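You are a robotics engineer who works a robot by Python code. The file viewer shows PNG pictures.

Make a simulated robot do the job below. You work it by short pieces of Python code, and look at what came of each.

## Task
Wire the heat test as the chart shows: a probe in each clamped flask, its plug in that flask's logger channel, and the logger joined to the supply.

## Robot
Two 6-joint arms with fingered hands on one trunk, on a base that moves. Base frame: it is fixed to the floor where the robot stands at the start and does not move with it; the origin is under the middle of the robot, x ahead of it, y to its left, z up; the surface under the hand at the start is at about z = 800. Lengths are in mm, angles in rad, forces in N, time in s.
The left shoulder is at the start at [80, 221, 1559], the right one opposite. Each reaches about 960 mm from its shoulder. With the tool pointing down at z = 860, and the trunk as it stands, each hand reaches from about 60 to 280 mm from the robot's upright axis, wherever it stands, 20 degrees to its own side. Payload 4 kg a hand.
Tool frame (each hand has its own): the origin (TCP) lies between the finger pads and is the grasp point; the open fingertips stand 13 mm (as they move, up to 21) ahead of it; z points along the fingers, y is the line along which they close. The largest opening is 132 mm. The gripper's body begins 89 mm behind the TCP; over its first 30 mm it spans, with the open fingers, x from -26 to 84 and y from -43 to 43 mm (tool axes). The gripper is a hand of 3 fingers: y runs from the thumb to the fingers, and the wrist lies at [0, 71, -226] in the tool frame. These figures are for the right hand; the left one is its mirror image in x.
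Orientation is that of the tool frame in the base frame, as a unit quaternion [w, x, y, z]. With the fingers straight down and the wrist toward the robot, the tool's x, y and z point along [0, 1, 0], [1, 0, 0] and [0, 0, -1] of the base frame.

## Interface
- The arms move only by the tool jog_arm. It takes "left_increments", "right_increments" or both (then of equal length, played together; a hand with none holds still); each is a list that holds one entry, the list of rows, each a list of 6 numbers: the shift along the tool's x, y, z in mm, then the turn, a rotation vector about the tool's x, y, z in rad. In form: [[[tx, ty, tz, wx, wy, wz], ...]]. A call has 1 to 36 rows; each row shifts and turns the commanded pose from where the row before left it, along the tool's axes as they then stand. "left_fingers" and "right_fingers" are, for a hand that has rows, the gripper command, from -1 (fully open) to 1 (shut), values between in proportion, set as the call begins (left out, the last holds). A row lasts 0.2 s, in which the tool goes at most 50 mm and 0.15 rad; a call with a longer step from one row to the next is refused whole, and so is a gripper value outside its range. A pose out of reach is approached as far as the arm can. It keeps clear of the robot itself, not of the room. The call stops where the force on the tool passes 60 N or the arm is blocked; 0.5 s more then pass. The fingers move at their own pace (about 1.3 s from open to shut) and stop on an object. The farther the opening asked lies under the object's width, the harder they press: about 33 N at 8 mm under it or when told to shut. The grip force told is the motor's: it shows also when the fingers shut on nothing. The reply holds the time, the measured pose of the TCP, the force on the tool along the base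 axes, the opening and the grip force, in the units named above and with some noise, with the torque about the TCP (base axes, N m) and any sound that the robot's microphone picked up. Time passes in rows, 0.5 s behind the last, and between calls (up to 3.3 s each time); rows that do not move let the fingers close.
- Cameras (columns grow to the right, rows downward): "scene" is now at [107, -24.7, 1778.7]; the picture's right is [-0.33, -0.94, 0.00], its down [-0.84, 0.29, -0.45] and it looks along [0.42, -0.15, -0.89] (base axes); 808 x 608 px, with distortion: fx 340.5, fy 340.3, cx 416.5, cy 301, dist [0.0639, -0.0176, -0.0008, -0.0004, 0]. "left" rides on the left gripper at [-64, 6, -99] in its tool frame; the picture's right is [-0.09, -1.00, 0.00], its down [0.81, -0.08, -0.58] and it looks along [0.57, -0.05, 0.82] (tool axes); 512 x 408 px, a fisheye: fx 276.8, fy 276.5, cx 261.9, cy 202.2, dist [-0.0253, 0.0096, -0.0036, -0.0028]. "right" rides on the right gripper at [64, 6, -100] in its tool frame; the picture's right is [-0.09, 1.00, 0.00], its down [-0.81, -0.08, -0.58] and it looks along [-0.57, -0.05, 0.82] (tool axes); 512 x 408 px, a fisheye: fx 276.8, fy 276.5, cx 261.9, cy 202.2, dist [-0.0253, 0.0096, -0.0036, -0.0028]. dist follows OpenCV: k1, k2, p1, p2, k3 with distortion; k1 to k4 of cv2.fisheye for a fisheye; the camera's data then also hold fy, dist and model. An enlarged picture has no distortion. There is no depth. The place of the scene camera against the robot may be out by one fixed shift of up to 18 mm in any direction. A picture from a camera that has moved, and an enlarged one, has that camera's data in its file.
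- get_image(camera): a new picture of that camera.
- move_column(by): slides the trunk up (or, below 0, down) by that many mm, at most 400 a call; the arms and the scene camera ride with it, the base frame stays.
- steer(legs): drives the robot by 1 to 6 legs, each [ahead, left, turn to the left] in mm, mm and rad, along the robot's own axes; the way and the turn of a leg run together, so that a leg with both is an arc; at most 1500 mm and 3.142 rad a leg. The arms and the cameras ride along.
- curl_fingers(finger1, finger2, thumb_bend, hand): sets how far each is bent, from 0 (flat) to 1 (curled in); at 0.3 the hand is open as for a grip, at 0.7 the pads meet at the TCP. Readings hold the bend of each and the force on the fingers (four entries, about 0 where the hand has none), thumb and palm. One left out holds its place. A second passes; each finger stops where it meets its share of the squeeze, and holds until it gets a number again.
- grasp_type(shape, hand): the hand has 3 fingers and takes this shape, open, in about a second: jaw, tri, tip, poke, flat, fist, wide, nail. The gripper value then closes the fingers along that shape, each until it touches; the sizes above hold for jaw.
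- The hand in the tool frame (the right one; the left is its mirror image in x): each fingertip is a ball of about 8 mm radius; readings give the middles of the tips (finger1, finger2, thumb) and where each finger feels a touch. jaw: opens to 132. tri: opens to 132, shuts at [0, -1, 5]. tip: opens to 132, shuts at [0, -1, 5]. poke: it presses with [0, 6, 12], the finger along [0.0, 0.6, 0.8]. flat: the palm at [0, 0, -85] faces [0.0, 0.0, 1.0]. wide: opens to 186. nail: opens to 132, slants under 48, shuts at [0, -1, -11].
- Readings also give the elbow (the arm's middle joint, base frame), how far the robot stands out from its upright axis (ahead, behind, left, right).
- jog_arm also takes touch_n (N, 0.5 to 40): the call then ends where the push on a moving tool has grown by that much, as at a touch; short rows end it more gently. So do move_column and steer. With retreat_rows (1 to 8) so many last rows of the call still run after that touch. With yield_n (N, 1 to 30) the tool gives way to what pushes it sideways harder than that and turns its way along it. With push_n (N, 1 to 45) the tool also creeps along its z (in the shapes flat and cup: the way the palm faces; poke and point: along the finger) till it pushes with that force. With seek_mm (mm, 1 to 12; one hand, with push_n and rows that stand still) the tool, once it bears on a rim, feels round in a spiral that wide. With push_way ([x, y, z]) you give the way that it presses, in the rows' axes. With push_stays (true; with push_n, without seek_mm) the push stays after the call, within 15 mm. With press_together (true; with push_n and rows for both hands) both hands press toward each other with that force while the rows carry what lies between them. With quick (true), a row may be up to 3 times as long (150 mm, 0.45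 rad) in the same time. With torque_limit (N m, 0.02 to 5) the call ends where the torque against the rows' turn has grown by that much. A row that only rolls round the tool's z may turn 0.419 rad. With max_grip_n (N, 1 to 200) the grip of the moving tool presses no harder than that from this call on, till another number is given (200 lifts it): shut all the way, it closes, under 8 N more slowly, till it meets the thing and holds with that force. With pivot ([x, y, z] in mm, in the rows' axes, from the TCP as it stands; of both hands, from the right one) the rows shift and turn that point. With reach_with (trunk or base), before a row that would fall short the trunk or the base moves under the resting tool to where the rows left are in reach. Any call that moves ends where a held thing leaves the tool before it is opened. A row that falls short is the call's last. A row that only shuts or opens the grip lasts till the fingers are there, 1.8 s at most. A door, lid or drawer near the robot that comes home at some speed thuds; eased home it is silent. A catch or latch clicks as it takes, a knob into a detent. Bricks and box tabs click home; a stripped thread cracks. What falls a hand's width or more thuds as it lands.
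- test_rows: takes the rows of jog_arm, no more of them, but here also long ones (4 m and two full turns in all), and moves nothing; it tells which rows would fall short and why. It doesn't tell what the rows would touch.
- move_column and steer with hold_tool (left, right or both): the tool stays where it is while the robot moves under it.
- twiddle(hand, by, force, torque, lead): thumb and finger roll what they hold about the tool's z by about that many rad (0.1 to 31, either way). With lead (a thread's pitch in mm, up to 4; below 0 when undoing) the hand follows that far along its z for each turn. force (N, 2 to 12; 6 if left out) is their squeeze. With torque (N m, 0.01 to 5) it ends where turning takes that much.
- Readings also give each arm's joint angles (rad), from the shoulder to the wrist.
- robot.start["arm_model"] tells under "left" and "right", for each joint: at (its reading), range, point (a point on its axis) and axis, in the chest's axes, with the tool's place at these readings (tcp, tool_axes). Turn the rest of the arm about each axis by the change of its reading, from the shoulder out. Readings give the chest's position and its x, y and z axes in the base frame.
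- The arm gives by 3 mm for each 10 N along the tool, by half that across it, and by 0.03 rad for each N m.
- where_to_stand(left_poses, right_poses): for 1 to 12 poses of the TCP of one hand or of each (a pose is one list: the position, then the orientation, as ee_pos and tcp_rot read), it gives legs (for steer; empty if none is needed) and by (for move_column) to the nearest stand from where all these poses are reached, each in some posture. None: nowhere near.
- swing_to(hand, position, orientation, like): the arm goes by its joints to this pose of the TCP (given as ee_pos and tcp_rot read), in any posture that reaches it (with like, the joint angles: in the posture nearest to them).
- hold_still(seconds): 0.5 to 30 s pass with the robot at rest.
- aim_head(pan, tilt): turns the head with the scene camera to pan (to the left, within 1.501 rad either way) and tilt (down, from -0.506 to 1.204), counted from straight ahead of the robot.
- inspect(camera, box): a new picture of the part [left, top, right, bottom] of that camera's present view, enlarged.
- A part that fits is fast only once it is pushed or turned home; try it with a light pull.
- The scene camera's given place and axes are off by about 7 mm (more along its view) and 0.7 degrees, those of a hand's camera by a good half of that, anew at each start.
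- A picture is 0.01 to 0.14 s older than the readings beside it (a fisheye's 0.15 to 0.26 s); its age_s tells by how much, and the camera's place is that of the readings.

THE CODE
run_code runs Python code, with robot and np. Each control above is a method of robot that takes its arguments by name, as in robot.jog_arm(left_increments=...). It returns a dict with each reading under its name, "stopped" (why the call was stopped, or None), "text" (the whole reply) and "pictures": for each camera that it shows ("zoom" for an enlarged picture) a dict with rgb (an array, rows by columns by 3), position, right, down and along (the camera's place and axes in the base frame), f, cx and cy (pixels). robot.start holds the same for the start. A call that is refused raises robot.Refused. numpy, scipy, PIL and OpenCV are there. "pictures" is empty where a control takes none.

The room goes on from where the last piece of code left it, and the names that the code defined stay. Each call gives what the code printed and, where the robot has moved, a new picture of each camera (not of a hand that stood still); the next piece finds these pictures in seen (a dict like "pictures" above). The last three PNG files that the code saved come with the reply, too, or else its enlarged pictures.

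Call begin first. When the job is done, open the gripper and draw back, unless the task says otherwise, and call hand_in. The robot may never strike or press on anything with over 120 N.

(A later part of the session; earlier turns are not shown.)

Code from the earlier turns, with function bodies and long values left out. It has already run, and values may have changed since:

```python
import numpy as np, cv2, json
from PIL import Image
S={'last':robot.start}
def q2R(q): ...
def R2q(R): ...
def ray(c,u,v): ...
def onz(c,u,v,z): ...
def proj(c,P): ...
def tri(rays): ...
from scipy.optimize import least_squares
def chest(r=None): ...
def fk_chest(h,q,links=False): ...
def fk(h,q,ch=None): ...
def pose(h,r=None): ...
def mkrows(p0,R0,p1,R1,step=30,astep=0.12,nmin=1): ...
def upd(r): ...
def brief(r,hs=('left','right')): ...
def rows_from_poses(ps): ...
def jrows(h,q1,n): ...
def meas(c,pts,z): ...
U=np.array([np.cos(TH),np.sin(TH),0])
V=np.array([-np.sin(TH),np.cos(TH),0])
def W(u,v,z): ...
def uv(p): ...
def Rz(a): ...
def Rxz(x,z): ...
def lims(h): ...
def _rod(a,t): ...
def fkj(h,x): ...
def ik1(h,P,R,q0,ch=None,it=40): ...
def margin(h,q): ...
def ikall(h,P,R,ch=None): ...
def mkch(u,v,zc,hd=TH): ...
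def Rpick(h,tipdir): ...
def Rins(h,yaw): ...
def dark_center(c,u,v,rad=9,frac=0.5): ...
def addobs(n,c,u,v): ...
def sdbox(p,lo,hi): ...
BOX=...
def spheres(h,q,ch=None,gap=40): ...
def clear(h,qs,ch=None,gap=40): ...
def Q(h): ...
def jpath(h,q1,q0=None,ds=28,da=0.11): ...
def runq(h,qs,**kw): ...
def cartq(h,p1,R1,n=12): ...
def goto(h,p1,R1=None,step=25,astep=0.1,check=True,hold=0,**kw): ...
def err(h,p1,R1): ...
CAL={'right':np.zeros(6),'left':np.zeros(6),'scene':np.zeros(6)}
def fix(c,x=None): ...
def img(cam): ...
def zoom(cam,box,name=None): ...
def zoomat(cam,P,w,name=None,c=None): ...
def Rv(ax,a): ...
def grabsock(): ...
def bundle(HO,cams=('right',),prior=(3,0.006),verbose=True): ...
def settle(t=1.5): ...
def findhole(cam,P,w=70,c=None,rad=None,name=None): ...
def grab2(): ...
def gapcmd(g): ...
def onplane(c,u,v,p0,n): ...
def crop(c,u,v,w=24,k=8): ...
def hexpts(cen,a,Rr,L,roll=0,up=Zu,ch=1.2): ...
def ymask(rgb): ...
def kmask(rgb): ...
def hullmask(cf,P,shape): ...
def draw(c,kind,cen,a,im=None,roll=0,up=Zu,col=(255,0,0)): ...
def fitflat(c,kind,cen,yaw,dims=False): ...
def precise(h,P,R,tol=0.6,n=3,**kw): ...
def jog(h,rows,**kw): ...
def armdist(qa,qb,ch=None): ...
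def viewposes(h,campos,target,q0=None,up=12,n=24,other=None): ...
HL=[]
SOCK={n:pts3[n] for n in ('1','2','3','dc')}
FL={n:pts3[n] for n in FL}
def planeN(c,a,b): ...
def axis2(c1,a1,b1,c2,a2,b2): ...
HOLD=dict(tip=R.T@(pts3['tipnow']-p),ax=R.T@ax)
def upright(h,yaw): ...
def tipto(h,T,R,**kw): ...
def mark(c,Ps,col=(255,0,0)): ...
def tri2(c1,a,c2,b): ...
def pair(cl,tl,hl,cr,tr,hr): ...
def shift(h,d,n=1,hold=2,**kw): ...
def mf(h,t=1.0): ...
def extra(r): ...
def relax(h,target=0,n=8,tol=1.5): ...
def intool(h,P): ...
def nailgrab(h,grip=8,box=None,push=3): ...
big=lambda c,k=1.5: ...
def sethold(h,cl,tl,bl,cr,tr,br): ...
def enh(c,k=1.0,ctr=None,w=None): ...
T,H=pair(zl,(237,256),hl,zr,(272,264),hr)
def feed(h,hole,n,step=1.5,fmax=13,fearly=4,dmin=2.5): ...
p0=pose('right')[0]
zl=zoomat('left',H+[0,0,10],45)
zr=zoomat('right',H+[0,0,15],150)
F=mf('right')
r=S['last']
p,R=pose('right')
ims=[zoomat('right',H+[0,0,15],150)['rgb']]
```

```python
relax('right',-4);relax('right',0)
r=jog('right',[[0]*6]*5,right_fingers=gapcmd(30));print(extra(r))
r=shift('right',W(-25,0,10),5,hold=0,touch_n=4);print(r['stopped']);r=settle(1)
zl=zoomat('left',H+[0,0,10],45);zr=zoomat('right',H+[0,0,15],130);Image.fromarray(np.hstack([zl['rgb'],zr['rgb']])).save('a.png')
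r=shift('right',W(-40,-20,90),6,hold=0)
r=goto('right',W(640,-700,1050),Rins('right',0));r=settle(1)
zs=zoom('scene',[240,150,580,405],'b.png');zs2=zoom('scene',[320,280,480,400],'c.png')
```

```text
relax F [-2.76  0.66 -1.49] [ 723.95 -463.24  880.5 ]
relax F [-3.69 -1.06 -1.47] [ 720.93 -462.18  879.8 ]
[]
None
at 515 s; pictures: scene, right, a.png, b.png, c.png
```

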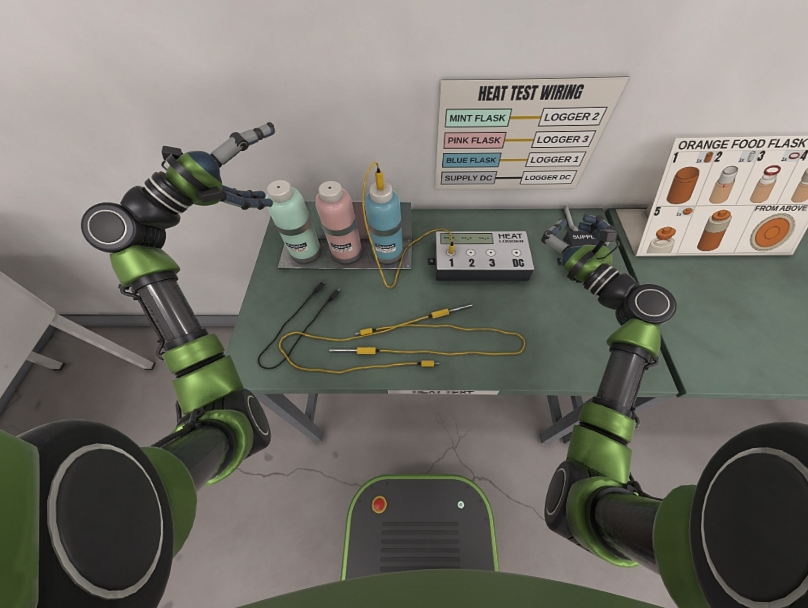

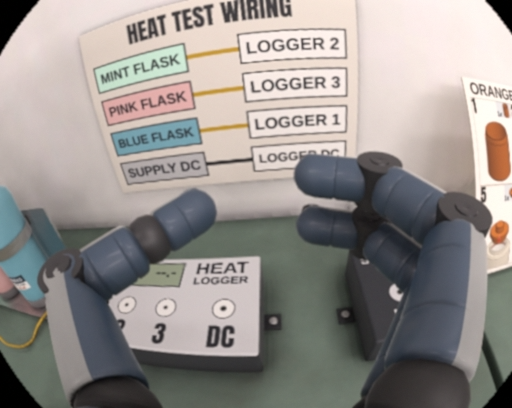

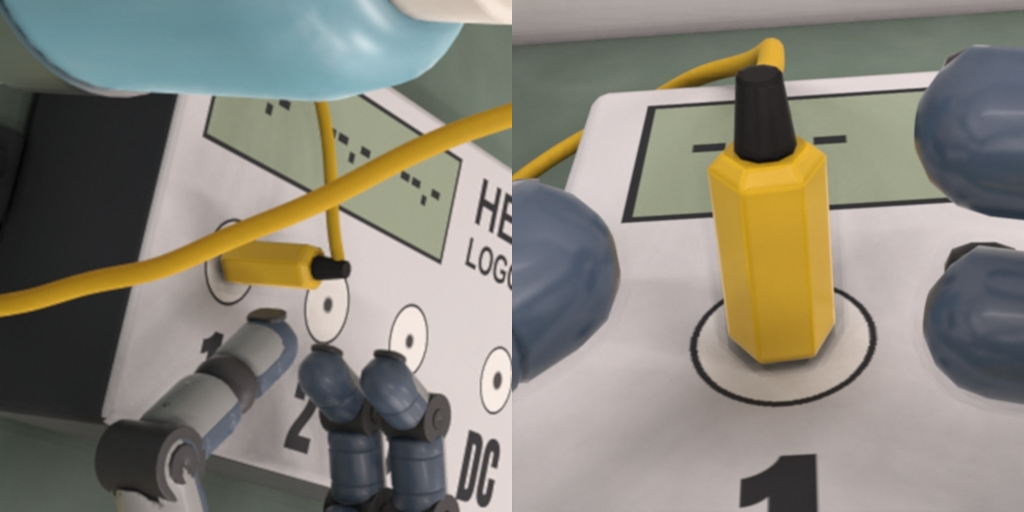

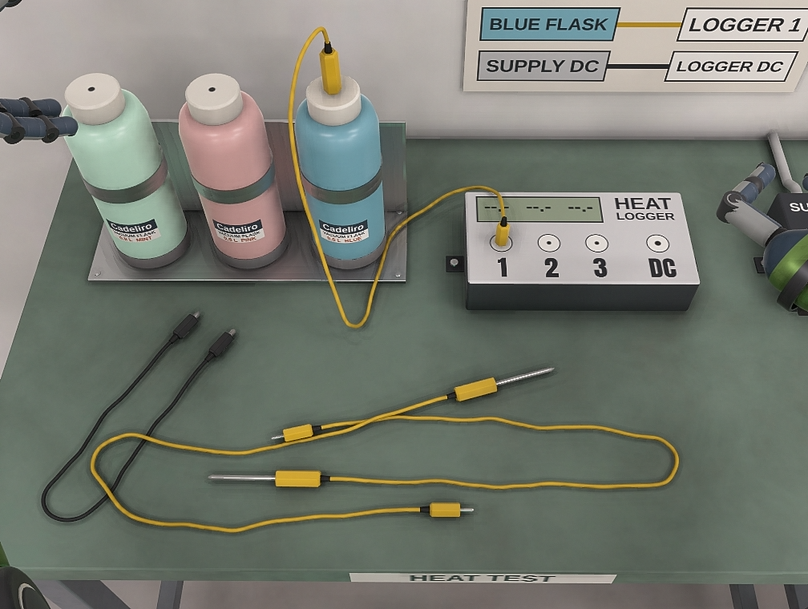

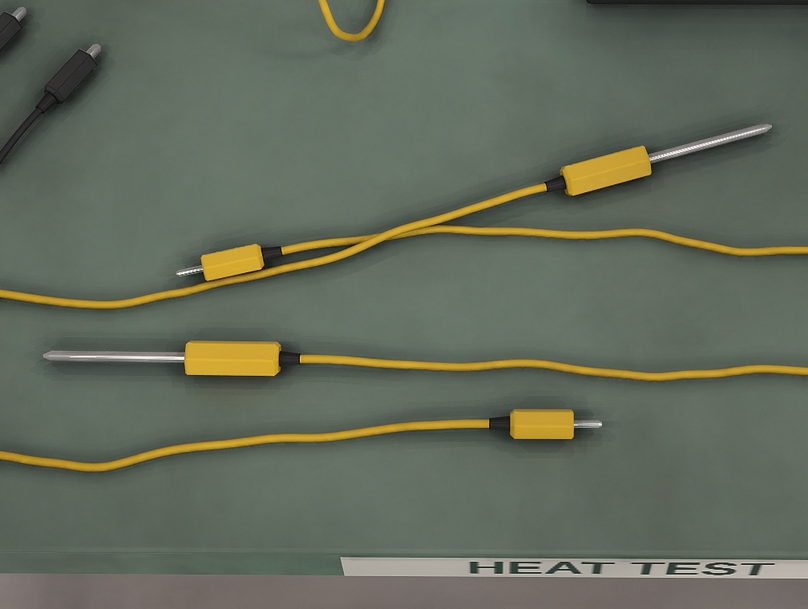

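```python
cf=fix(zs2)
cenB,aB=fitflat(zs2,'probe',onz(cf,606,170,805),np.radians(-77))
cenC,aC=fitflat(zs2,'probe',onz(cf,233,358,805),np.radians(90))
cenPB,aPB=fitflat(zs2,'plug',onz(cf,542,424,803.5),np.radians(-90))
for rv in (-250,-200,-150):
  for zc in (1400,1440,1480):
    ch=mkch(-13,rv,zc);o=[]
    for P,R in ((np.r_[cenB[:2],799],Rpick('right',aB)),(np.r_[cenB[:2],870],Rpick('right',aB)),(FL['mint']+W(5,0,24),Rins('right',0.15)),(FL['mint']+W(5,0,125),Rins('right',0.15))):
        q,e=ik1('right',P,R,[0,.5,0,1,0.3,-1.5,0.2],ch);o.append((round(margin('right',q),2) if e<1 else None,q[[3,5]]))
    print(rv,zc,o)
```

```text
probe cen [ 549.62 -429.97  804.97] yaw -73.0 R,L 9.2 46 misfit 0.104
probe cen [ 444.39 -244.54  804.97] yaw 89.4 R,L 9.2 46 misfit 0.102
plug cen [ 410.82 -394.45  803.54] yaw -90.6 R,L 7.55 30 misfit 0.076
-250 1400 [(-0.16, array([ 0.97, -2.17])), (-0.38, array([ 1.21, -2.39])), (0.86, array([ 0.9 , -0.27])), (1.17, array([ 1.2 , -0.35]))]
-250 1440 [(-0.01, array([ 0.77, -2.02])), (-0.26, array([ 1.09, -2.27])), (0.62, array([ 0.7 , -0.34])), (1.07, array([ 1.1 , -0.29]))]
-250 1480 [(0.22, array([ 0.41, -1.78])), (-0.13, array([ 0.93, -2.14])), (None, array([ 0.15, -0.6 ])), (0.94, array([ 0.98, -0.26]))]
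-200 1400 [(-0.15, array([ 0.99, -2.16])), (-0.37, array([ 1.23, -2.37])), (1.03, array([ 1.06, -0.33])), (1.23, array([ 1.34, -0.44]))]
-200 1440 [(-0.01, array([ 0.8 , -2.01])), (-0.25, array([ 1.11, -2.26])), (0.87, array([ 0.9 , -0.36])), (1.21, array([ 1.25, -0.38]))]
-200 1480 [(0.21, array([ 0.47, -1.8 ])), (-0.12, array([ 0.95, -2.13])), (0.6, array([ 0.68, -0.44])), (1.1, array([ 1.13, -0.34]))]
-150 1400 [(-0.13, array([ 0.98, -2.14])), (-0.34, array([ 1.22, -2.35])), (1.15, array([ 1.19, -0.42])), (1.12, array([ 1.44, -0.53]))]
-150 1440 [(0.02, array([ 0.79, -1.99])), (-0.23, array([ 1.1 , -2.23])), (1.01, array([ 1.04, -0.42])), (1.21, array([ 1.35, -0.47]))]
-150 1480 [(0.23, array([ 0.45, -1.77])), (-0.1, array([ 0.95, -2.11])), (0.82, array([ 0.86, -0.47])), (1.21, array([ 1.25, -0.43]))]
at 515 s; pictures: none, as the robot has not moved
```

```python
BOX['leadA']=([620,-400,797],[800,-235,1125]);BOX['plug1']=([700,-480,850],[790,-420,905])
def plan(h,qlist,gap=40,other=True):
    qs=[Q(h)]
    for q in qlist: qs+=jpath(h,q,qs[-1])[1:]
    o='left' if h=='right' else 'right'
    ad=min(armdist(*((q,Q(o)) if h=='left' else (Q(o),q))) for q in qs[::2])
    print(len(qs),'rows; clear',clear(h,qs,gap=gap),'arms',round(ad),'margin',round(min(margin(h,q) for q in qs),2));return qs
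Rl=Rpick('left',aB);P=W(520,-420,930);q2=ik1('left',P,Rl,[-.6,.3,0,1.5,-.5,-1.3,-2.1])[0];print(q2)
qa=np.array([0.45,0.0,0,2.1,0.9,-1.0,0.5]);qb=np.array([0.1,-0.1,0,2.1,0,-1.2,-1.8])
qs=plan('left',[qa,qb,q2],gap=60);print([uv(fk('left',q)[0]).round() for q in qs[::5]])
```

```text
[-0.64  0.35  0.    1.74 -0.54 -1.61 -2.37]
57 rows; clear {'flasks': (71, 'f1', 7), 'leadA': (9, 'kt', 52)} arms 191 margin 0.39
[array([ 640.,  -87., 1175.]), array([ 658.,  -47., 1128.]), array([ 652.,   -8., 1109.]), array([ 630.,   16., 1110.]), array([ 623.,   -7., 1117.]), array([ 627.,  -61., 1109.]), array([ 621., -119., 1079.]), array([ 603., -168., 1031.]), array([ 573., -195.,  971.]), array([ 546., -214.,  918.]), array([ 550., -300.,  901.]), array([ 529., -399.,  921.])]
at 515 s; pictures: none, as the robot has not moved
```

```python
Rl=Rpick('left',aB)
qb=ik1('left',W(500,-120,1010),Rv(V,-0.35)@Rl,[0,0,0,2,0,-1.3,-2.6])[0];q2=ik1('left',W(500,-420,940),Rl,[-.6,.3,0,1.5,-.5,-1.3,-2.1])[0];print(qb,q2)
qa=np.array([0.45,-0.1,0,2.25,0.6,-1.2,0.0])
qs=plan('left',[qa,qb,q2],gap=60);print([uv(fk('left',q)[0]).round() for q in qs[::5]])
cl=clear('left',qs,gap=60)
if min([v[0] for v in cl.values()]+[99])>25:
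    r=upd(robot.grasp_type(shape='nail',hand='left'));r=runq('left',qs,left_fingers=gapcmd(46));r=settle(2);brief(r,['left'])
```

```text
[ 0.05 -0.04  0.    2.39 -0.15 -1.33 -2.9 ] [-0.66  0.32  0.    1.81 -0.56 -1.66 -2.37]
67 rows; clear {'flasks': (78, 'f1', 7), 'leadA': (20, 'kt', 61)} arms 197 margin 0.1
[array([ 640.,  -87., 1175.]), array([ 651.,  -55., 1130.]), array([ 644.,  -23., 1111.]), array([ 623.,   -6., 1108.]), array([ 596.,   -7., 1112.]), array([ 581.,  -38., 1119.]), array([ 581.,  -95., 1121.]), array([ 572., -144., 1103.]), array([ 554., -172., 1070.]), array([ 533., -174., 1035.]), array([ 513., -151., 1012.]), array([ 508., -143., 1000.]), array([ 528., -267.,  962.]), array([ 508., -395.,  942.])]
at 515 s; pictures: none, as the robot has not moved
```

```python
r=upd(robot.grasp_type(shape='nail',hand='left'));r=runq('left',qs,left_fingers=gapcmd(46));r=settle(2);brief(r,['left'])
```

```text
t=533.5 stop=None
 left: p=[ 617.2 -230.   936.6] F=[0.3 0.8 0.2] M=[-0.02, -0.01, -0.03] gap=44.7 grip=0.0 q=[-0.66, 0.318, 0.0, 1.808, -0.555, -1.658, -2.374]
at 534 s; pictures: scene, left
```

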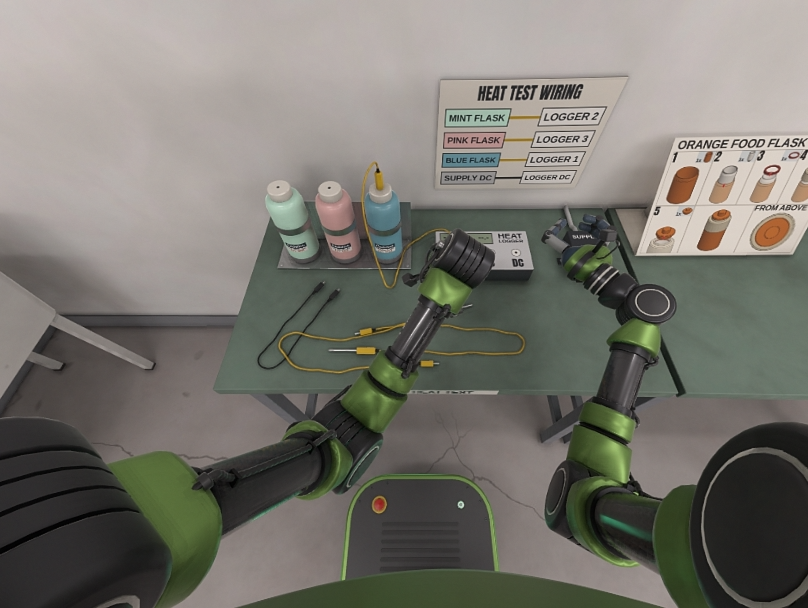

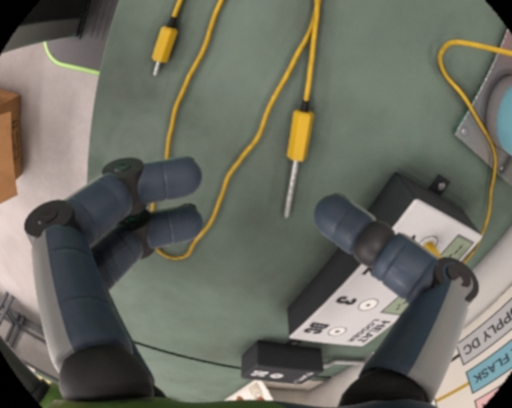

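```python
r=upd(robot.jog_arm(left_increments=[[[0]*6]*6],right_increments=[[[0]*6]*6],left_fingers=gapcmd(36),right_fingers=gapcmd(36)));r=settle(1.5)
print(r['left_fingertips'],r['right_fingertips'],r['left_finger_gap'],r['right_finger_gap'])
def toolcam(h,c):
    p,R=pose(h);f=fix(c);d=dict(f)
    d['position']=R.T@(f['position']-p)
    for k in ('right','down','along'):d[k]=R.T@f[k]
    return d
def ortho(h,c,x,k=6,ys=(-70,70),zs=(-70,20)):
    tc=toolcam(h,c);Y,Z=np.meshgrid(np.arange(ys[0],ys[1],1/k),np.arange(zs[1],zs[0],-1/k))
    P=np.c_[np.full(Y.size,x*(1 if h=='right' else -1)),Y.ravel(),Z.ravel()];m=proj(tc,P).astype(np.float32)-.5
    return cv2.remap(c['rgb'],m[:,0].reshape(Y.shape),m[:,1].reshape(Y.shape),cv2.INTER_CUBIC)
cL=img('left');cR=img('right')
oL=ortho('left',cL,12);oR=ortho('right',cR,12)
e=cv2.Canny(cv2.GaussianBlur(oR,(0,0),2),15,35)>0;o=oL.copy();o[e]=(255,0,0)
Image.fromarray(np.vstack([oR,o])).save('a.png')
HL2=[];th=[]
for n in ('3','dc'):
    z,u,v,sc=findhole('left',SOCK[n],w=50,c=cL);HL2.append((n,z,u,v));print(n,uv(onz(fix(z),u,v,SOCK[n][2])-SOCK[n]))
```

```text
[[-12.1, 25.5, -10.7], [11.1, 25.4, -11.2], [-0.3, -26.9, -11.5]] [[11.4, 26.7, -11.2], [-12.4, 25.8, -11.0], [-0.2, -26.8, -11.4]] 35.7 35.8
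3 [1.41 0.04 0.  ]
dc [0.58 0.26 0.  ]
at 537 s; pictures: scene, right, left, a.png
```

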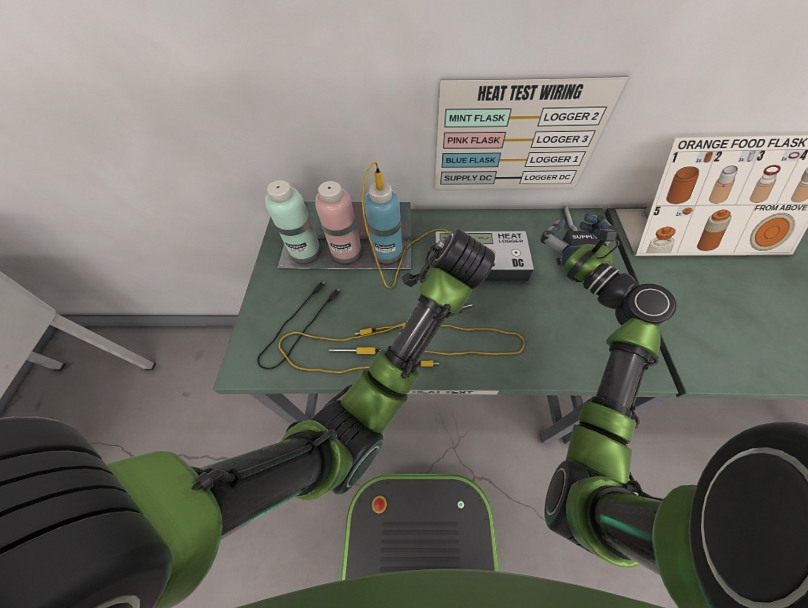

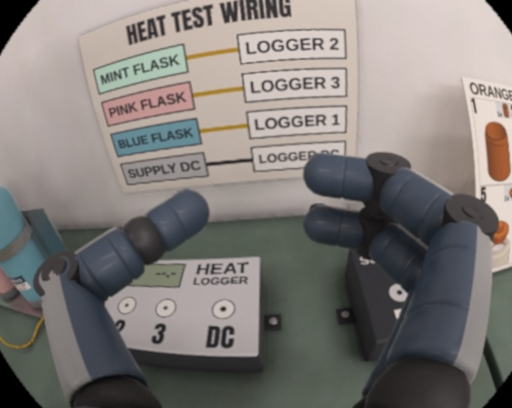

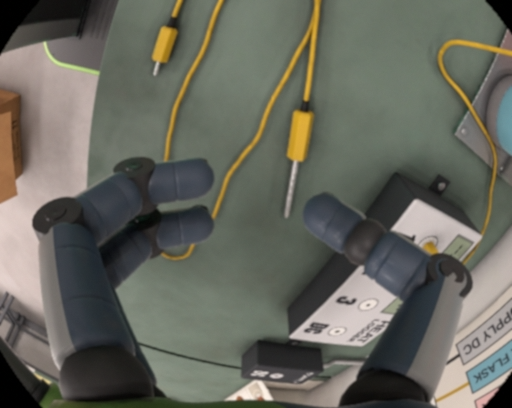

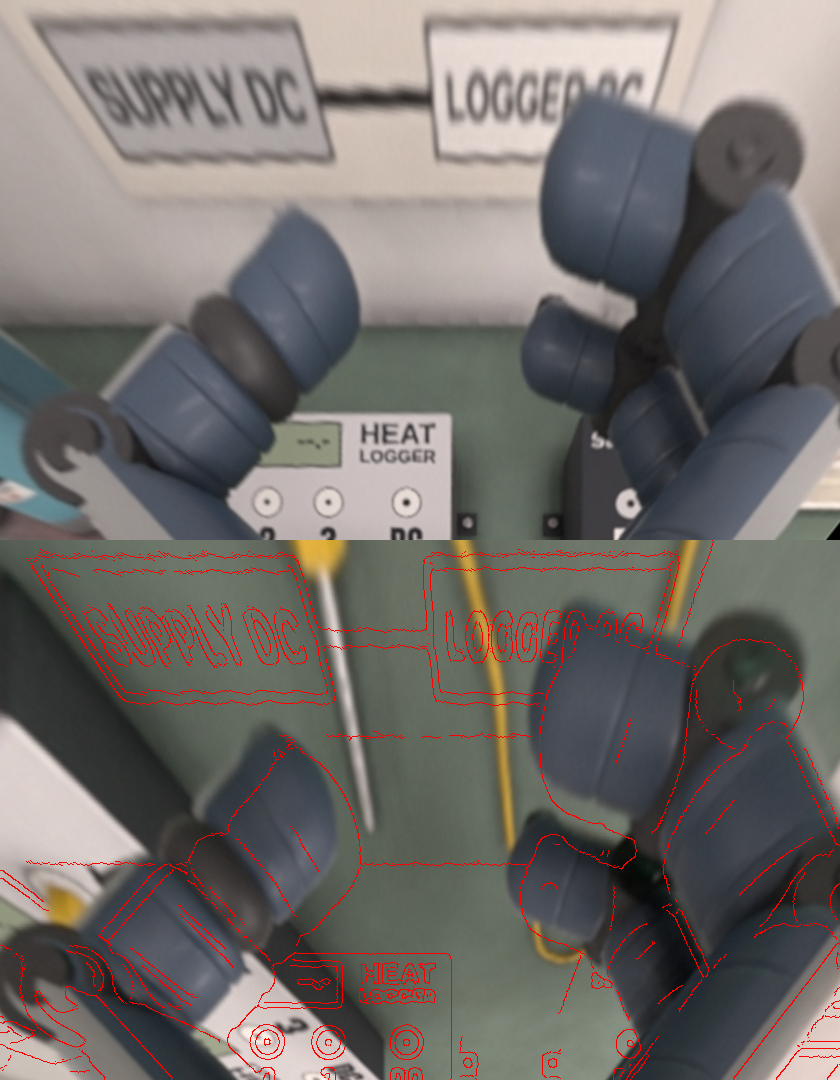

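```python
feat=[((748,152),(747,127),21),((541,205),(530,185),12),((521,355),(507,335),-12),((360,310),(336,285),0),((78,445),(50,430),11)]
tR=toolcam('right',cR);tL=toolcam('left',cL);pL,RL=pose('left');FIXP=[]
for a_,b_,x in feat:
    P=np.array([12,a_[0]/6-70,20-a_[1]/6]);d=P-tR['position'];P=tR['position']+d*(x-tR['position'][0])/d[0]
    Pm=P*[-1,1,1];px=proj(tL,[-12,b_[0]/6-70,20-b_[1]/6])[0]
    FIXP.append((pL+RL@Pm,cL,px[0],px[1],0.5))
for n,c,u,v in HL+HL2:
    FIXP.append(({**SOCK,**FL}[n],c,u,v,1.5 if n in SOCK else (2.5 if n=='blue' else 6)))
def resL(x):
    out=[]
    for P,c,u,v,s in FIXP:
        o,d=ray(fix(c,x),u,v);w=P-o;out+=list((w-d*(w@d))/s)
    return np.r_[out,x[:3]/4,x[3:]/0.007]
s=least_squares(resL,CAL['left'],x_scale='jac');print(CAL['left'][:3],CAL['left'][3:]*1000,'->',s.x[:3],s.x[3:]*1000)
print(np.round(np.linalg.norm(s.fun[:-6].reshape(-1,3),axis=1)*[f[4] for f in FIXP],1))
CAL['left']=s.x
oL=ortho('left',cL,12);o=oL.copy();o[e]=(255,0,0);Image.fromarray(o).save('a.png')
Rl=Rpick('left',aB);r=goto('left',np.r_[cenB[:2],865]-10*aB,Rl,step=15);r=settle(2)
zp=zoomat('left',cenB,140);cenB,aB=fitflat(zp,'probe',cenB,np.radians(-73));Image.fromarray(draw(zp,'probe',cenB,aB)).save('b.png')
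```

```text
[ 2.   -1.03 -0.87] [-0.    5.88  0.42] -> [-0.63  1.24 -0.35] [ 3.83  9.49 -1.75]
[0.2 0.4 0.1 0.5 0.1 0.8 0.1 0.3 0.7 2.  2.4 3.1 0.9 0.7]
probe cen [ 546.59 -431.73  804.97] yaw -73.1 R,L 9.2 46 misfit 0.052
at 541 s; pictures: scene, left, a.png, b.png
```

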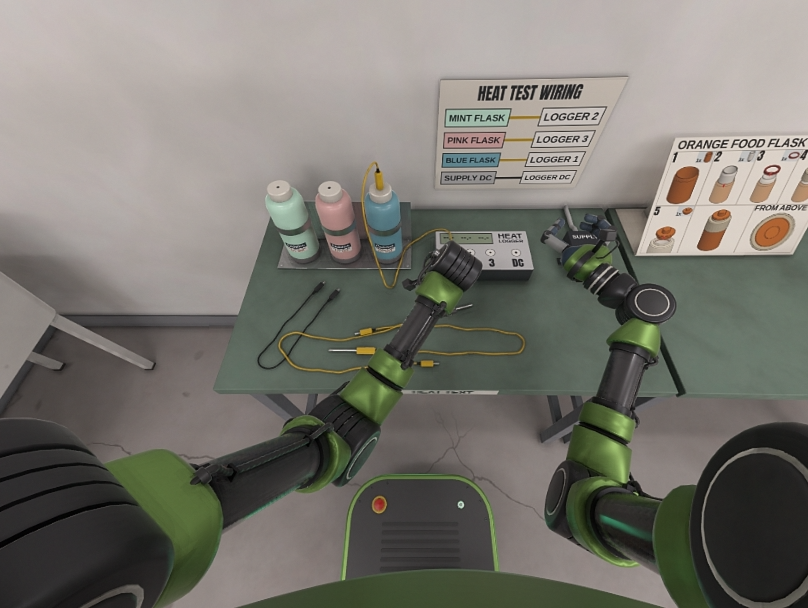

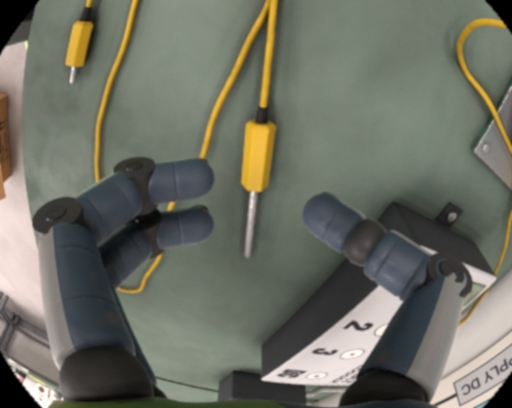

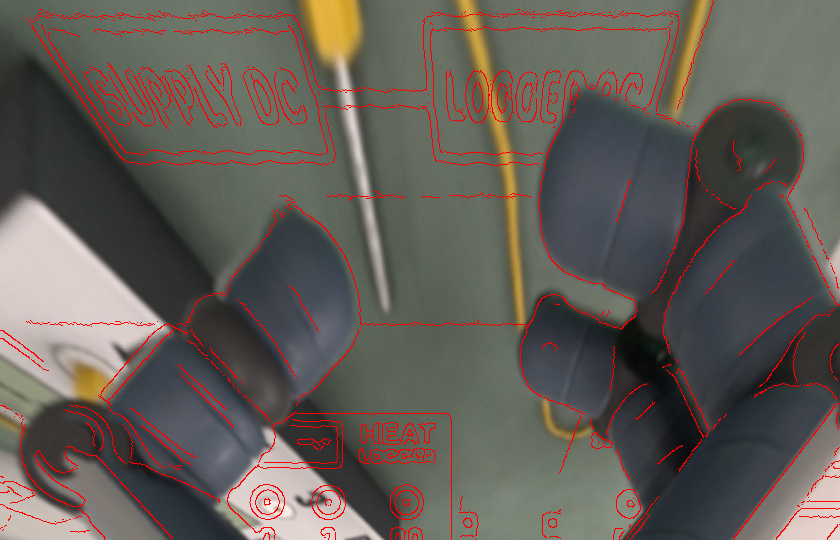

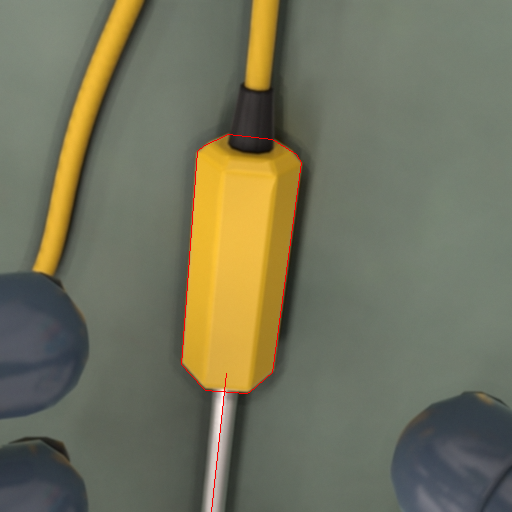

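```python
def approach(h,kind,cen,a,s,gap,w=150):
    Rg=Rpick(h,a);P=cen-s*a+0.3*Rg[:,1];P[2]=822
    r=goto(h,P+[0,0,15],Rg,step=10,hold=3,**{h+'_fingers':gapcmd(gap)})
    r=precise(h,P,Rg,step=8);r=settle(1.5)
    zp=zoomat(h,cen,w);yaw=np.arctan2(a@V,a@U);cen,a=fitflat(zp,kind,cen,yaw);e=intool(h,cen)
    sx=-1 if h=='right' else 1;d=np.array([e[0]-sx*s,e[1]+0.3,0]);print('in tool',e,'corr',d)
    if np.abs(d).max()>0.7: r=jog(h,[list(d)+[0,0,0],[0]*6,[0]*6]);print(intool(h,cen))
    Image.fromarray(draw(zp,kind,cen,a)).save('c.png');return cen,a
cenB,aB=approach('left','probe',cenB,aB,3,28,180)
nailgrab('left')
```

```text
probe cen [ 548.04 -430.79  804.97] yaw -73.0 R,L 9.2 46 misfit 0.057
in tool [ 1.14 -3.4  17.13] corr [-1.86 -3.1   0.  ]
[ 5.11 -0.19 16.29]
down [ 547.51 -427.91  799.3 ] [0.0, 0.1, 0.0, 0.0, 1.1, 0.0]
shut [ 548.19 -426.56  797.6 ] 15.2 8.3 [[-12.2, 15.2, -11.1], [11.7, 15.1, -11.4], [0.3, -15.2, -12.7]] [2.9, 3.5, 0.0, 0.1, 6.9, 0.0]
None
lift [ 547.29 -427.62  807.6 ] 14.8 8.2 [[-12.2, 15.2, -11.1], [11.7, 15.1, -11.4], [0.3, -15.2, -12.7]] [2.7, 2.7, 0.1, 0.0, 4.9, 0.0] [[-11.5, 8.3, -9.9], [11.5, 8.5, -10.3], [-0.3, -9.0, -10.4]]
at 560 s; pictures: scene, left, c.png, a.png
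```

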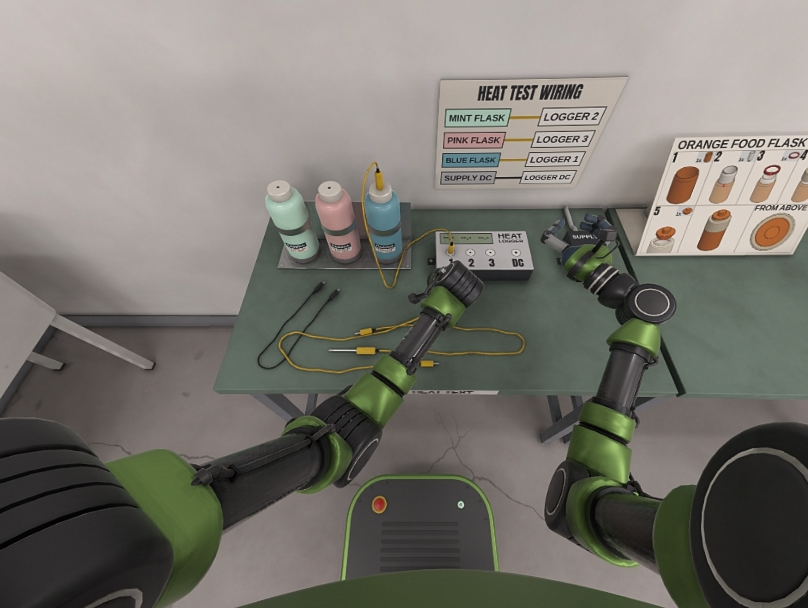

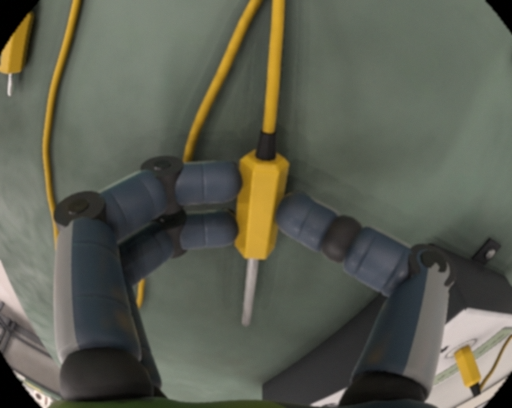

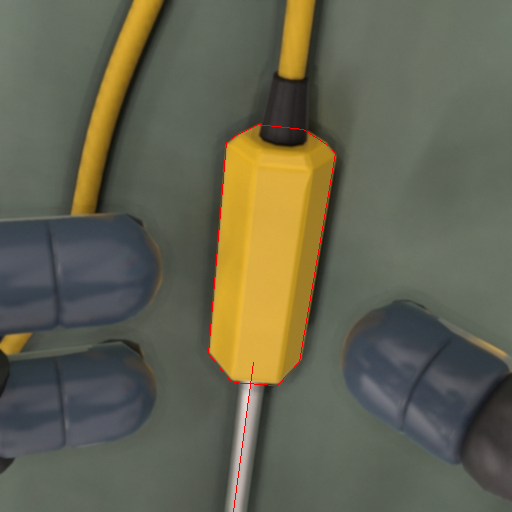

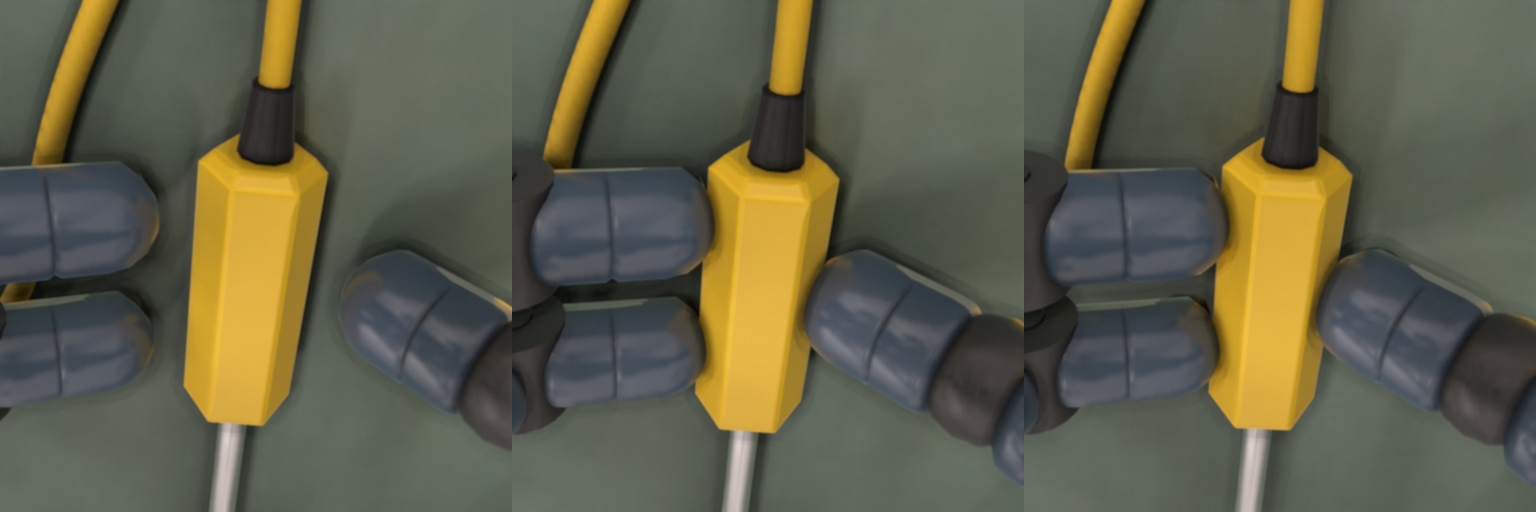

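```python
ims=[]
for g,t in ((14,1.5),(21,5),(21,4)):
    r=jog('left',[[0]*6]*6,left_fingers=1.0,max_grip_n=g);r=settle(t);print(r['left_finger_gap'],r['left_gripper_force'],r['left_fingertips'],r['left_finger forces'],r.get('left_touch'))
    ims.append(zoom('left',[152,120,372,340])['rgb'])
Image.fromarray(np.hstack(ims)).save('a.png')
Rl=pose('left')[1]
qa=ik1('left',W(520,-420,900),Rl,Q('left'))[0]
qb=ik1('left',W(480,-260,1000),Rv(V,-0.3)@Rz(0.3)@Rl,qa)[0]
qc=ik1('left',W(640,-30,1165),Rins('left',0),[0.3,.1,0,2,1.0,-.8,.6])[0];print(qa,qb,qc)
qs=plan('left',[qa,qb,qc],gap=10)
for q in qs[::4]:
    P,R,_=fk('left',q);print(uv(P).round(),'tip',uv(P+R@[96,0,-6]).round(),'exit',uv(-R[:,0]),'z',uv(R[:,2]))
```

```text
13.6 14.3 [[-12.6, 14.3, -11.9], [12.3, 14.3, -11.3], [0.3, -15.2, -12.7]] [5.2, 5.2, 0.0, 0.0, 9.7, 0.1] [[-11.5, 8.3, -9.6], [11.5, 9.0, -9.9], [-0.6, -8.1, -9.7]]
12.6 20.7 [[-11.7, 13.5, -11.2], [12.3, 14.3, -11.3], [-0.1, -13.0, -12.8]] [8.2, 8.3, 0.1, 0.1, 15.7, 0.1] [[-10.9, 7.8, -8.5], [12.2, 8.7, -10.5], [0.1, -9.4, -10.2]]
12.6 21.2 [[-11.7, 13.5, -11.2], [12.3, 14.3, -11.3], [-0.1, -13.0, -12.8]] [8.2, 8.4, 0.0, 0.1, 15.7, 0.0] [[-10.8, 9.4, -8.6], [11.8, 9.7, -9.8], [-0.3, -8.3, -10.3]]
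[-0.64  0.32  0.    1.69 -0.55 -1.55 -2.32] [-0.46  0.04  0.    2.3  -0.72 -1.62 -2.33] [ 0.52  0.17  0.    2.03  1.36 -1.28  0.65]
49 rows; clear {'table': (-1, 'f1', 0), 'logger': (65, 'kt', 0), 'leadA': (-18, 'th', 31)} arms 157 margin 0.26
[ 543. -427.  809.] tip [ 572. -519.  814.] exit [-0.3   0.95  0.01] z [ 0.    0.01 -1.  ]
[ 520. -420.  900.] tip [ 549. -512.  905.] exit [-0.3   0.95  0.01] z [ 0.    0.01 -1.  ]
[ 507. -326.  957.] tip [ 550. -411.  971.] exit [-0.45  0.89 -0.09] z [ 0.18 -0.   -0.98]
[ 489. -269.  998.] tip [ 541. -343. 1028.] exit [-0.57  0.78 -0.25] z [ 0.31 -0.08 -0.95]
[ 521. -297. 1002.] tip [ 581. -345. 1060.] exit [-0.65  0.52 -0.55] z [ 0.39 -0.39 -0.83]
[ 552. -311. 1024.] tip [ 617. -321. 1095.] exit [-0.7   0.14 -0.7 ] z [ 0.49 -0.61 -0.62]
[ 582. -305. 1057.] tip [ 646. -276. 1122.] exit [-0.7  -0.26 -0.66] z [ 0.61 -0.71 -0.37]
[ 608. -281. 1092.] tip [ 666. -218. 1136.] exit [-0.65 -0.61 -0.45] z [ 0.72 -0.68 -0.12]
[ 630. -239. 1124.] tip [ 677. -156. 1134.] exit [-0.55 -0.83 -0.11] z [ 0.83 -0.56  0.07]
[ 644. -187. 1147.] tip [ 678. -101. 1119.] exit [-0.41 -0.87  0.28] z [ 0.91 -0.38  0.17]
[ 651. -130. 1160.] tip [ 671.  -60. 1097.] exit [-0.26 -0.72  0.65] z [ 0.97 -0.19  0.18]
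[ 650.  -76. 1164.] tip [ 655.  -37. 1077.] exit [-0.12 -0.41  0.91] z [ 0.99 -0.05  0.11]
[ 640.  -30. 1165.] tip [ 634.  -30. 1069.] exit [-0.  0.  1.] z [ 1. -0.  0.]
at 574 s; pictures: scene, a.png
```

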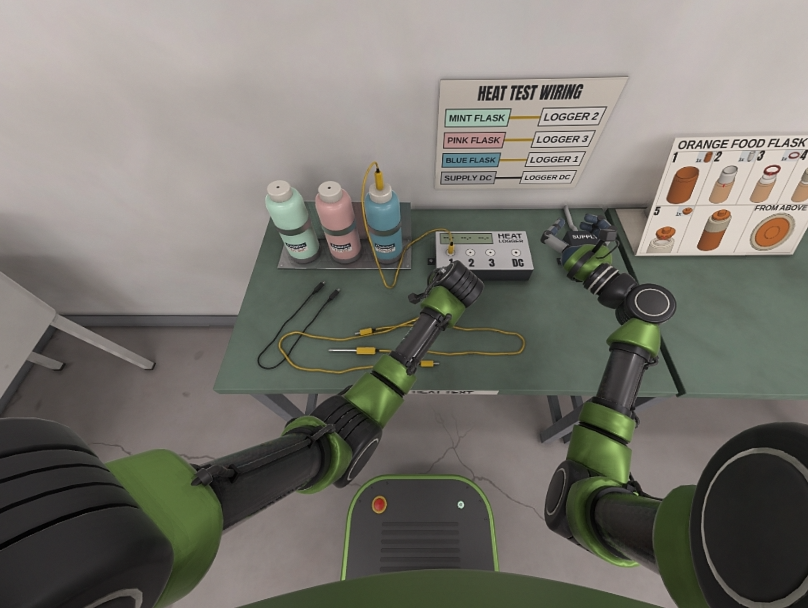

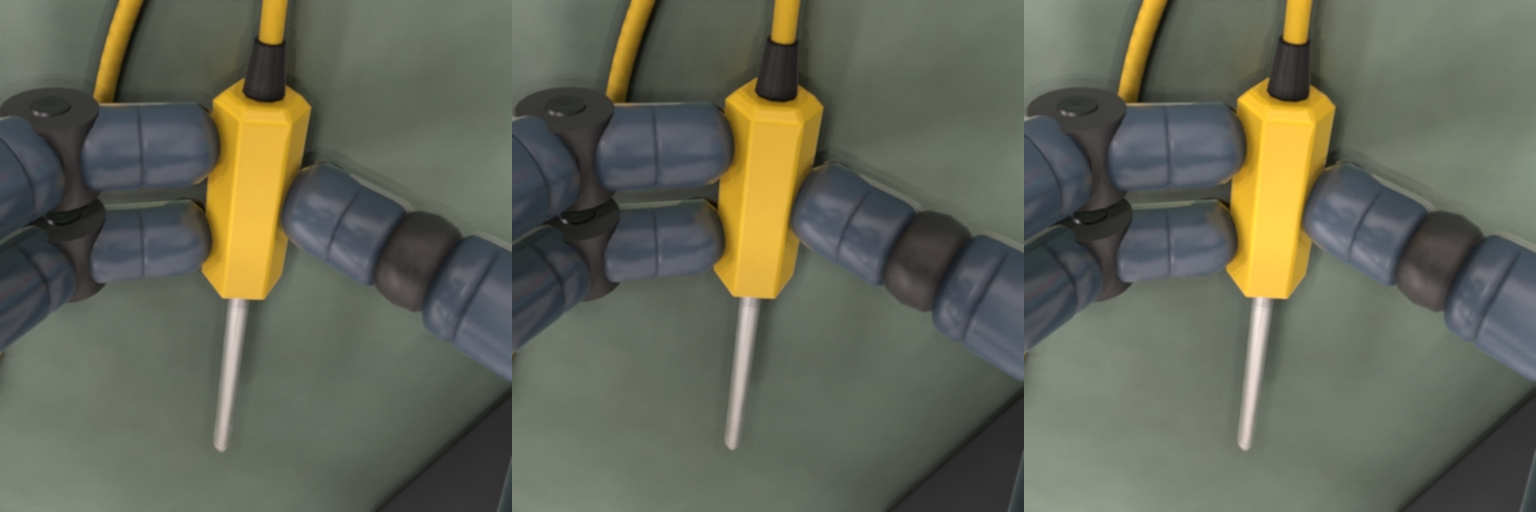

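```python
qb2=np.array([0.15,0.0,0,2.36,-0.45,-1.5,-2.3]);qb3=np.array([0.5,0.0,0,2.25,0.45,-1.35,-0.8])
qs=plan('left',[qa,qb,qb2,qb3,qc],gap=10)
ok=True
for q in qs[::4]:
    P,R,_=fk('left',q);T=uv(P+R@[96,0,-6]);d=min(sdbox(T,*BOX[b]) for b in ('flasks','leadA'));ok&=d>25
    print(uv(P).round(),'tip',T.round(),round(d),'exit',uv(-R[:,0]))
if ok:
    r=runq('left',qs);r=settle(1);brief(r,['left'])
```

```text
56 rows; clear {'table': (-1, 'f1', 0), 'logger': (65, 'kt', 0), 'leadA': (28, 'kt', 0)} arms 157 margin 0.21
[ 543. -427.  809.] tip [ 572. -519.  814.] 128 exit [-0.3   0.95  0.01]
[ 520. -420.  900.] tip [ 549. -512.  905.] 133 exit [-0.3   0.95  0.01]
[ 507. -326.  957.] tip [ 550. -411.  971.] 71 exit [-0.45  0.89 -0.09]
[ 487. -235. 1000.] tip [ 541. -311. 1024.] 79 exit [-0.58  0.79 -0.18]
[ 501. -133. 1003.] tip [ 567. -195. 1036.] 66 exit [-0.71  0.64 -0.28]
[ 503.  -63. 1009.] tip [ 575. -106. 1056.] 137 exit [-0.78  0.45 -0.44]
[ 535.  -82. 1023.] tip [ 599.  -93. 1094.] 129 exit [-0.71  0.13 -0.69]
[ 559.  -87. 1051.] tip [ 610.  -61. 1127.] 139 exit [-0.59 -0.24 -0.77]
[ 575.  -76. 1084.] tip [ 611.  -15. 1149.] 155 exit [-0.43 -0.61 -0.67]
[ 582.  -49. 1115.] tip [ 602.   36. 1154.] 167 exit [-0.27 -0.88 -0.4 ]
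[ 596.  -37. 1143.] tip [ 608.   58. 1143.] 161 exit [-0.19 -0.98 -0.02]
[ 611.  -28. 1160.] tip [ 620.   59. 1121.] 139 exit [-0.16 -0.91  0.39]
[ 624.  -22. 1167.] tip [ 631.   42. 1095.] 109 exit [-0.14 -0.66  0.74]
[ 634.  -23. 1166.] tip [ 636.    6. 1075.] 87 exit [-0.08 -0.3   0.95]
t=587.7 stop=None
 left: p=[ 617.8  185.9 1163.2] F=[0.5 0.4 0.3] M=[0.0, -0.03, 0.01] gap=9.8 grip=21.1 q=[0.518, 0.168, 0.0, 2.021, 1.368, -1.286, 0.644]
at 588 s; pictures: scene, left
```

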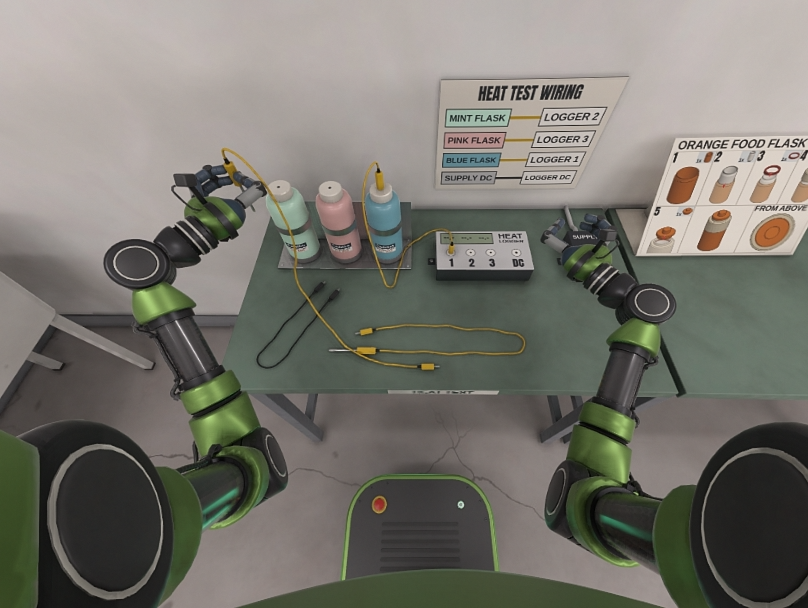

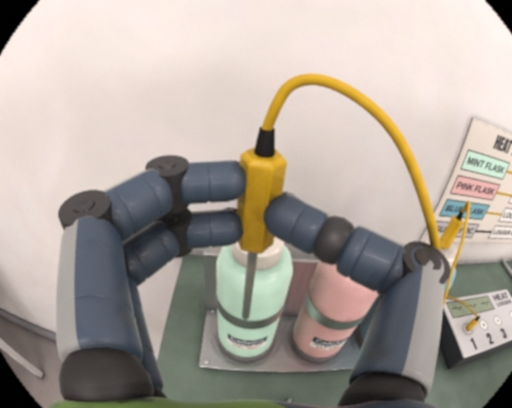

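```python
BOX['leadA']=([640,-400,797],[800,-235,1125])
for o in viewposes('right',W(600,-440,1230),FL['mint']+[0,0,35]): print(o,round(armdist(Q('left'),o[1])))
print(Q('right'))
```

```text
(-180, array([-0.3 ,  0.65,  0.  ,  1.94,  0.06, -1.53, -2.21]), 0.48, 77, array([ 644., -332., 1207.])) 169
(-165, array([-0.27,  0.72,  0.  ,  1.84,  0.09, -1.69, -2.03]), 0.32, 58, array([ 649., -334., 1207.])) 173
(-150, array([-0.23,  0.78,  0.  ,  1.74,  0.15, -1.82, -1.86]), 0.19, 39, array([ 653., -337., 1205.])) 177
(0, array([-0.03,  0.54,  0.  ,  1.46,  1.67, -1.83,  0.34]), 0.17, 32, array([ 639., -345., 1170.])) 182
(15, array([-0.04,  0.45,  0.  ,  1.56,  1.75, -1.66,  0.56]), 0.34, 14, array([ 634., -342., 1171.])) 178
(30, array([-0.07,  0.37,  0.  ,  1.67,  1.8 , -1.47,  0.77]), 0.54, 1, array([ 630., -340., 1173.])) 175
(45, array([-0.1 ,  0.3 ,  0.  ,  1.78,  1.79, -1.25,  0.99]), 0.76, -10, array([ 627., -337., 1176.])) 173
(60, array([-0.14,  0.25,  0.  ,  1.88,  1.72, -1.03,  1.24]), 0.68, -17, array([ 624., -335., 1180.])) 172
(75, array([-0.18,  0.22,  0.  ,  1.97,  1.55, -0.83,  1.57]), 0.59, -8, array([ 623., -333., 1184.])) 173
(90, array([-0.23,  0.23,  0.  ,  2.05,  1.24, -0.68,  2.03]), 0.52, 1, array([ 623., -331., 1189.])) 175
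(105, array([-0.27,  0.26,  0.  ,  2.1 ,  0.82, -0.66,  2.58]), 0.42, 18, array([ 625., -329., 1194.])) 174
(135, array([-0.32,  0.39,  0.  ,  2.12,  0.22, -0.95, -2.85]), 0.15, 48, array([ 631., -329., 1202.])) 168
(150, array([-0.33,  0.48,  0.  ,  2.08,  0.11, -1.15, -2.6 ]), 0.41, 61, array([ 635., -329., 1205.])) 167
(165, array([-0.32,  0.57,  0.  ,  2.02,  0.06, -1.35, -2.39]), 0.54, 73, array([ 640., -330., 1207.])) 167
[ 0.47  0.02  0.    1.85  1.45 -1.19  0.32]
at 588 s; pictures: none, as the robot has not moved
```

```python
vs=viewposes('right',W(560,-450,1255),FL['mint']+[0,0,35],up=16);o=[v for v in vs if v[0]==45][0];print(o)
qa=ik1('right',W(580,-640,1180),Rins('right',0.2),Q('right'))[0]
qs=plan('right',[qa,o[1]],gap=46)
r=runq('right',qs,right_fingers=gapcmd(46))
r=goto('left',W(722,-42,1160),Rins('left',0),step=15);r=settle(2);brief(r)
cr_=img('right');cl_=img('left')
zr=zoomat('right',W(735,-42,1085),110,None,cr_);zl=zoomat('left',W(722,-42,1090),110,None,cl_)
Image.fromarray(np.hstack([zr['rgb'],zl['rgb']])).save('a.png')
```

```text
(45, array([-0.08,  0.23,  0.  ,  2.  ,  1.67, -1.25,  1.21]), 0.57, 14, array([ 586., -352., 1193.]))
18 rows; clear {'leadA': (42, 'f2', 15)} arms 214 margin 0.35
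t=595.3 stop=None
 left: p=[ 695.6  197.7 1159.6] F=[-0.6  0.6 -0.8] M=[0.02, 0.0, 0.03] gap=9.8 grip=20.9 q=[0.407, 0.307, 0.0, 1.815, 1.318, -1.173, 0.599]
 right: p=[ 675.1 -138.2 1190. ] F=[-0.6 -0.6 -0.9] M=[-0.02, -0.01, 0.02] gap=45.1 grip=0.1 q=[-0.073, 0.232, 0.0, 2.0, 1.665, -1.248, 1.21]
at 595 s; pictures: scene, right, left, a.png
```

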